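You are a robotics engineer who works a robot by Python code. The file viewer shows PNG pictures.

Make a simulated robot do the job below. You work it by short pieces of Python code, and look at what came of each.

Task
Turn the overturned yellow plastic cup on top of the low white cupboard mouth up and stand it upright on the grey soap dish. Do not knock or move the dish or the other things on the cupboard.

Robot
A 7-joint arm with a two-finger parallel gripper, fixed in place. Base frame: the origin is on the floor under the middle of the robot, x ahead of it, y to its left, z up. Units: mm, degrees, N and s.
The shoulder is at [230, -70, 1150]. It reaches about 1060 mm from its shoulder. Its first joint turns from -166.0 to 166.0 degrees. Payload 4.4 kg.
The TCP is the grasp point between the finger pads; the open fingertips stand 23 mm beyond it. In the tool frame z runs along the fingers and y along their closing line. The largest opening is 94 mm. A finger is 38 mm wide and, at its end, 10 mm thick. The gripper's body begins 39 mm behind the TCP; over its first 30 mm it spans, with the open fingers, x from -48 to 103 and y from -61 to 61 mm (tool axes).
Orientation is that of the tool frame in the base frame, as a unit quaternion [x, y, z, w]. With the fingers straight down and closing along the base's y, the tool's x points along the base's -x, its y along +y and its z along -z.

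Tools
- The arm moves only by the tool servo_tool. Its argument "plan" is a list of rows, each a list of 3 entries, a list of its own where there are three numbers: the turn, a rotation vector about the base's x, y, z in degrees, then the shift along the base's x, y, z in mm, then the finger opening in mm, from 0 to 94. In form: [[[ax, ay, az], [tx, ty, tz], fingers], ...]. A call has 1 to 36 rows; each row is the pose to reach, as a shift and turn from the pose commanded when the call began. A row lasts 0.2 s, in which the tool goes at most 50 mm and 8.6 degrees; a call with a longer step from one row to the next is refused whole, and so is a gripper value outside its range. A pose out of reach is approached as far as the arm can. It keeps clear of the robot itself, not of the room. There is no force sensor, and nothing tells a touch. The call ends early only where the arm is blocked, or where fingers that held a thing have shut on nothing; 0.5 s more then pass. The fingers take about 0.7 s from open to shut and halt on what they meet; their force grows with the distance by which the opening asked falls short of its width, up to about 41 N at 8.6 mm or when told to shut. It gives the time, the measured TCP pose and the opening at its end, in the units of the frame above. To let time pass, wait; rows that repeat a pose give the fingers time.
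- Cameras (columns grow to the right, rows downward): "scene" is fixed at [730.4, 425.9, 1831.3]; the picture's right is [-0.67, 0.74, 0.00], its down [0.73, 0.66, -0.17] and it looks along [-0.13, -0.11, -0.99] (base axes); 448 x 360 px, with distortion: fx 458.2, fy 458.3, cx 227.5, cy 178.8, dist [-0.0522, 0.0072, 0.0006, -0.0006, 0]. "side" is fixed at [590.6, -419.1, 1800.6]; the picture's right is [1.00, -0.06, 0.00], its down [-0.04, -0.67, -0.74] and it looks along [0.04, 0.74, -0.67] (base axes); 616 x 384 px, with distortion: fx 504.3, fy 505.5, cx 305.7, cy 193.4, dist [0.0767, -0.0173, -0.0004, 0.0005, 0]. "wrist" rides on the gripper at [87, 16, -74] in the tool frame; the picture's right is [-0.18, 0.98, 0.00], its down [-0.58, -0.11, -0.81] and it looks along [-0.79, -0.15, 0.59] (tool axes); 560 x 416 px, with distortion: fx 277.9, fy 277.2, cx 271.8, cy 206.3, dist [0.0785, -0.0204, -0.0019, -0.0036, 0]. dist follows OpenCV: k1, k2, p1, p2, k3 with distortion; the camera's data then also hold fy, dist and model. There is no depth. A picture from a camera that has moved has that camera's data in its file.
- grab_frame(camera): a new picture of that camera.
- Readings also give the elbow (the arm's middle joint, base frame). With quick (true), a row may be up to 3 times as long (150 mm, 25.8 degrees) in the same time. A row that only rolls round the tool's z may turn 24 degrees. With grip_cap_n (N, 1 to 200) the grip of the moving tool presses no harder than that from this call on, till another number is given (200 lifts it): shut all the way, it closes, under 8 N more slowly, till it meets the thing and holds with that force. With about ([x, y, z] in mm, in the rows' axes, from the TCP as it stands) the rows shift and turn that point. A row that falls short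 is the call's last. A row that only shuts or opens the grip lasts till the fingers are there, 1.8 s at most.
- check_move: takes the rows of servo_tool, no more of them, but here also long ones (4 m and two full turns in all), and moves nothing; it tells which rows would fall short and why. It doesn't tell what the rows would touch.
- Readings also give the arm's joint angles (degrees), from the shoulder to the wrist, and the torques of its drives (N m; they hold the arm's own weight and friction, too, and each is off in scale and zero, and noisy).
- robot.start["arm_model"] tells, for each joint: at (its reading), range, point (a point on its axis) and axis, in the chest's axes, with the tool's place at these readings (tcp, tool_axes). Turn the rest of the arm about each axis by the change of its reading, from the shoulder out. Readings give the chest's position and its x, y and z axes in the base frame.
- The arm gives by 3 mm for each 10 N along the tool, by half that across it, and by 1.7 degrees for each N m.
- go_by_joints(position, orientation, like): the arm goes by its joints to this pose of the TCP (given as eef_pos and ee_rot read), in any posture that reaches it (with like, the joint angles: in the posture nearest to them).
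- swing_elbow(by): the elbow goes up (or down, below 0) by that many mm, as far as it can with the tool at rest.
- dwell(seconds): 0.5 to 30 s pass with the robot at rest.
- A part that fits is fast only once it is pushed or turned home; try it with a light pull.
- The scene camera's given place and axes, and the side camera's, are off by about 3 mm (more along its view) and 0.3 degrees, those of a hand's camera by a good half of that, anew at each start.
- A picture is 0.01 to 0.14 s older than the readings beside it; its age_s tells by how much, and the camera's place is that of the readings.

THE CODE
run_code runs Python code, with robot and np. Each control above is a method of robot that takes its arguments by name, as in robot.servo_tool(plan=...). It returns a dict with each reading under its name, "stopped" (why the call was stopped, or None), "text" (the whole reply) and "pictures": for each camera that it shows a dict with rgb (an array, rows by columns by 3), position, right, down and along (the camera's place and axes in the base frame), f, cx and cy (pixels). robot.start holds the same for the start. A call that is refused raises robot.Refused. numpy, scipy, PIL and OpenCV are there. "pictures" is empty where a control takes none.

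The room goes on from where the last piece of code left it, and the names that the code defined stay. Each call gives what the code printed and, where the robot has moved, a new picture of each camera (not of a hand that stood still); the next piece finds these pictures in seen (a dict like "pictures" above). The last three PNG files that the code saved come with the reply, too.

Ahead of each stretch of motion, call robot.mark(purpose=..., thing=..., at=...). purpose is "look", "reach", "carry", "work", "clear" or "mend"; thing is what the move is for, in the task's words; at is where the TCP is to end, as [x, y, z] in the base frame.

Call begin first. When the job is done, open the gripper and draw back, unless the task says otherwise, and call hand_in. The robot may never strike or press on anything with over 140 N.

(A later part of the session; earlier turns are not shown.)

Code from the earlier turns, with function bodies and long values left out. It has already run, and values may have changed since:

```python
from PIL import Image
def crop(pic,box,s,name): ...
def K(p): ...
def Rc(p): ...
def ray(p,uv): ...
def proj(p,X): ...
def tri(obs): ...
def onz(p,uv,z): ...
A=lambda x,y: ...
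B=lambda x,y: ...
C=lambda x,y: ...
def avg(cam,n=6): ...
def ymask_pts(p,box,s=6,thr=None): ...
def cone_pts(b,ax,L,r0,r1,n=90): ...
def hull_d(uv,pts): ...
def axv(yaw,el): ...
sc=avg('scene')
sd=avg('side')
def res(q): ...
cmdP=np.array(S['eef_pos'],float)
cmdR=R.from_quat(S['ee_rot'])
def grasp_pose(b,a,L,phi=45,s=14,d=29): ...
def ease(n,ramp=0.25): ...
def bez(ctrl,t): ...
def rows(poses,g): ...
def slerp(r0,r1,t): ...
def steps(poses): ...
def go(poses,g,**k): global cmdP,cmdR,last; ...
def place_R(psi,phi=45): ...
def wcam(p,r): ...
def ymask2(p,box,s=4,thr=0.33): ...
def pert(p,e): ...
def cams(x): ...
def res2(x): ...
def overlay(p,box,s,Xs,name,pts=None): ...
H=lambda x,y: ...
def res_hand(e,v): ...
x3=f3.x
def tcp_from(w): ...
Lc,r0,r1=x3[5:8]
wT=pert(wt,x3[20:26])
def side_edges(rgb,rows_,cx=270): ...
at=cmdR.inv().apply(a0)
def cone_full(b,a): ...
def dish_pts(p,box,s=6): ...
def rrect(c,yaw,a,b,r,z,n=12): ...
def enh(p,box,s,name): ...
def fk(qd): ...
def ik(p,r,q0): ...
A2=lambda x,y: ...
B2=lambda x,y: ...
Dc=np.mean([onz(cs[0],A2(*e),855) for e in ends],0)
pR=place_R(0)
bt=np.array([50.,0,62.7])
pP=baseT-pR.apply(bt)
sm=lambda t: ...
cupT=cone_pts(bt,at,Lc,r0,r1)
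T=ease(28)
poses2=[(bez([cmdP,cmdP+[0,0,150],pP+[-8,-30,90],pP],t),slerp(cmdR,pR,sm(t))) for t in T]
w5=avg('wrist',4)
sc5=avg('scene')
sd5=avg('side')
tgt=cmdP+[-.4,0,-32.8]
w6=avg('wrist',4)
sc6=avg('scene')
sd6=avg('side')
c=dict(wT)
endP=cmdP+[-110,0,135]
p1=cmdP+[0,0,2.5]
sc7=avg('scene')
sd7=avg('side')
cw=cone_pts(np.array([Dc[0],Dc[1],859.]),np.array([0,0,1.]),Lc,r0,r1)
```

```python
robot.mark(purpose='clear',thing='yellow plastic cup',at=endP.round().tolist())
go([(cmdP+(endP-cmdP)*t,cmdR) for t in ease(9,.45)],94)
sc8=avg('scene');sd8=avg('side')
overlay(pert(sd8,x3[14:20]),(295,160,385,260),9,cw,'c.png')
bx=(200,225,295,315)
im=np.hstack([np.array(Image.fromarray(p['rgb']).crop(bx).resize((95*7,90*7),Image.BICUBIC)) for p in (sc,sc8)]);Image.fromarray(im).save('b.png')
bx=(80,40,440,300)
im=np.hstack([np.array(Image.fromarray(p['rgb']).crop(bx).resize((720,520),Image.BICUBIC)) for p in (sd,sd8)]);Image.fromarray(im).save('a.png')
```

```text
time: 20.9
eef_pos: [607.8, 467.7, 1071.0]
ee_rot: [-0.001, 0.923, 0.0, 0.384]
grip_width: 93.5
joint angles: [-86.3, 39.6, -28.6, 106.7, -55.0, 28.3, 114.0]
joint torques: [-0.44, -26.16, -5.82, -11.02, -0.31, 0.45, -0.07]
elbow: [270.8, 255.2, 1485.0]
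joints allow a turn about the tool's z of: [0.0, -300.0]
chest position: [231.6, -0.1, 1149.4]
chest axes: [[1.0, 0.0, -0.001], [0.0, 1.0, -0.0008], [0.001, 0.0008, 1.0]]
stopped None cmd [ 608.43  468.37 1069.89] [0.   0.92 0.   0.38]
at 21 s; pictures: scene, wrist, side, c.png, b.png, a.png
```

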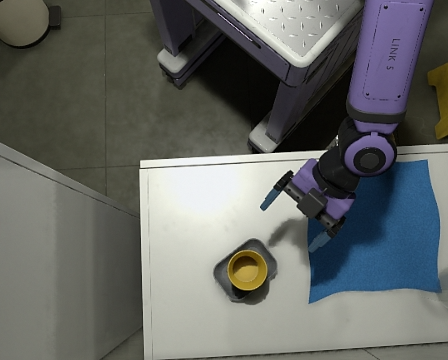

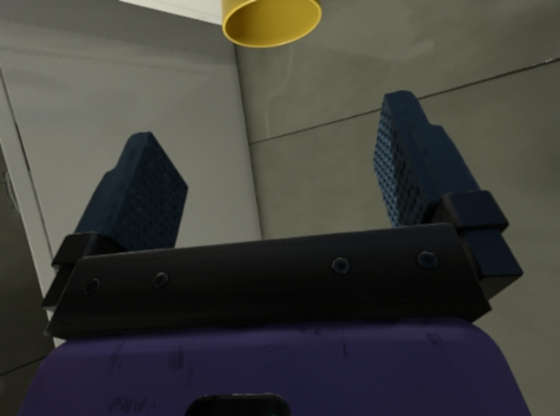

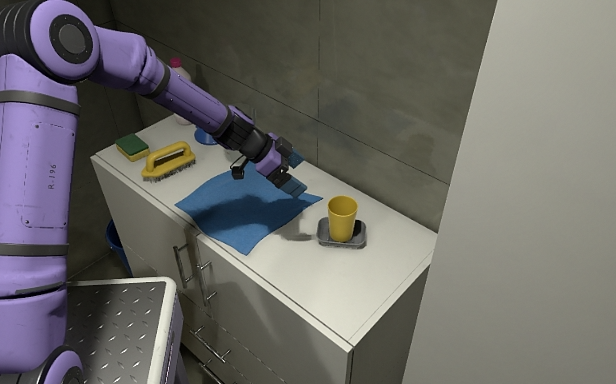

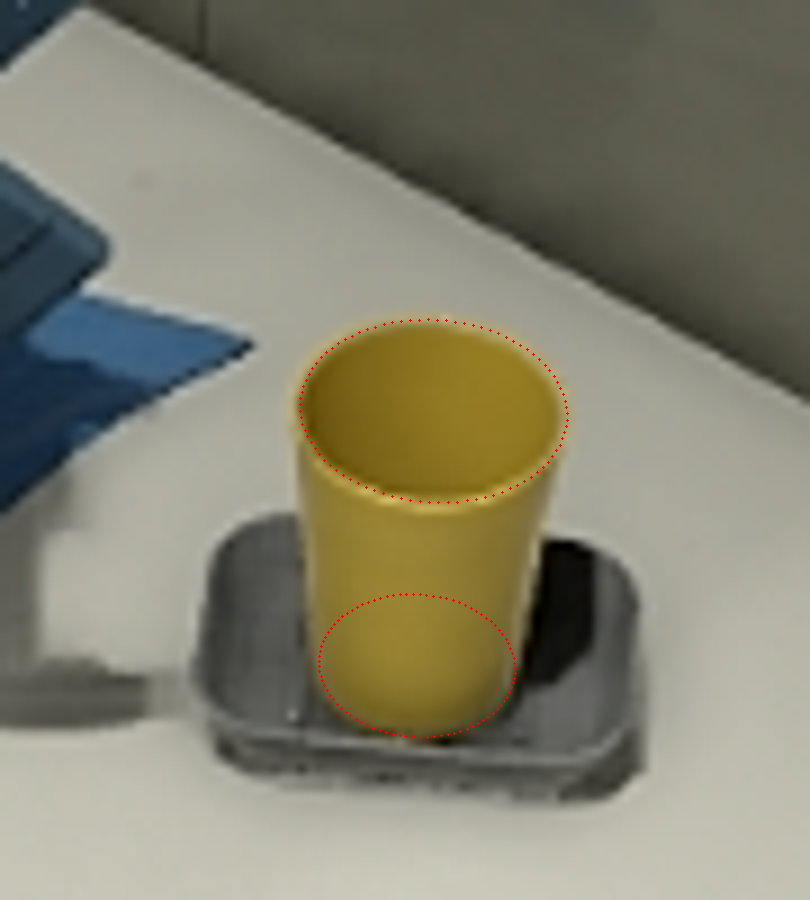

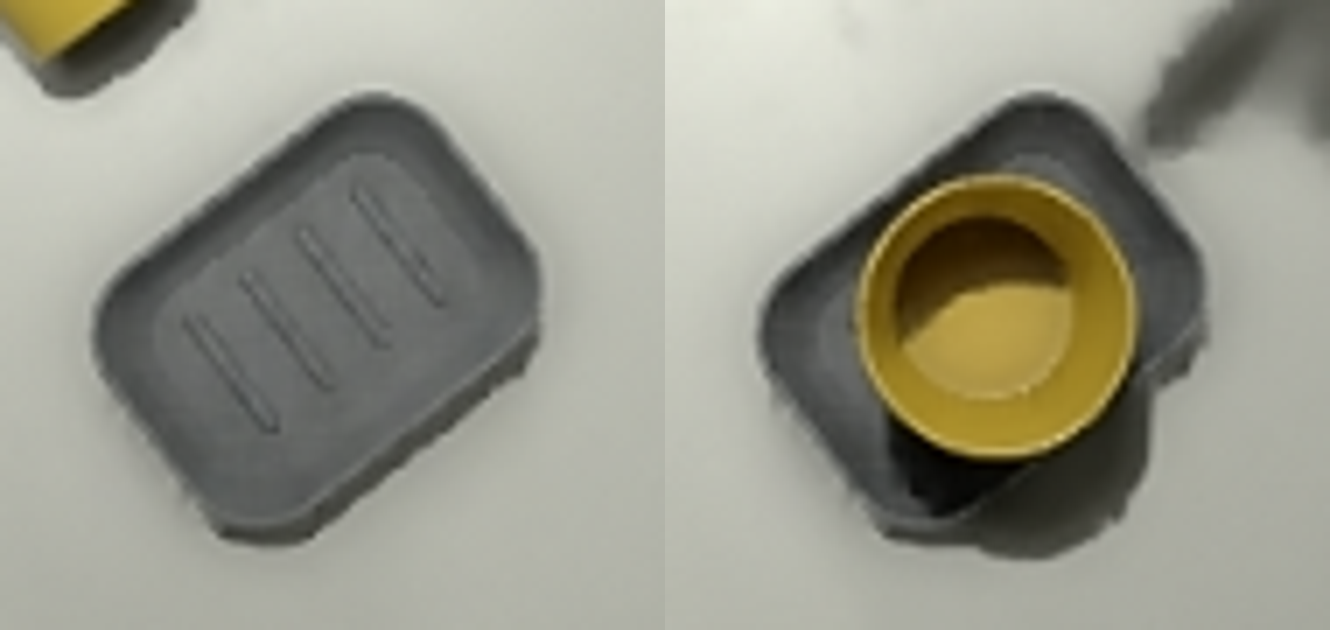

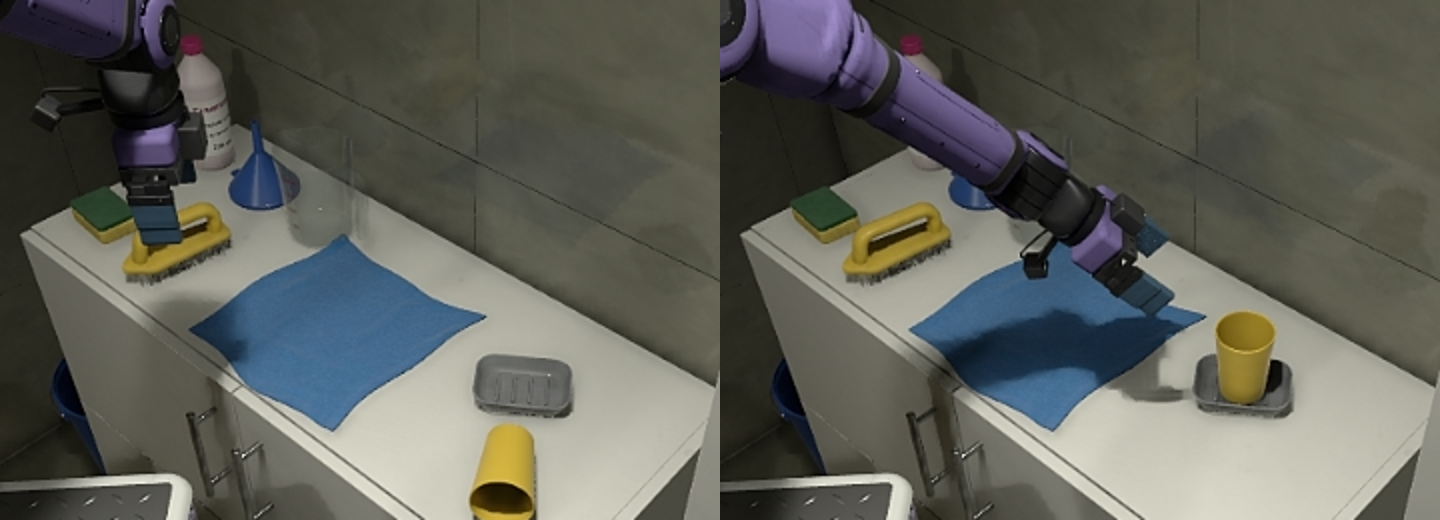

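Request:
hand_in()

```text
Handed in.
```

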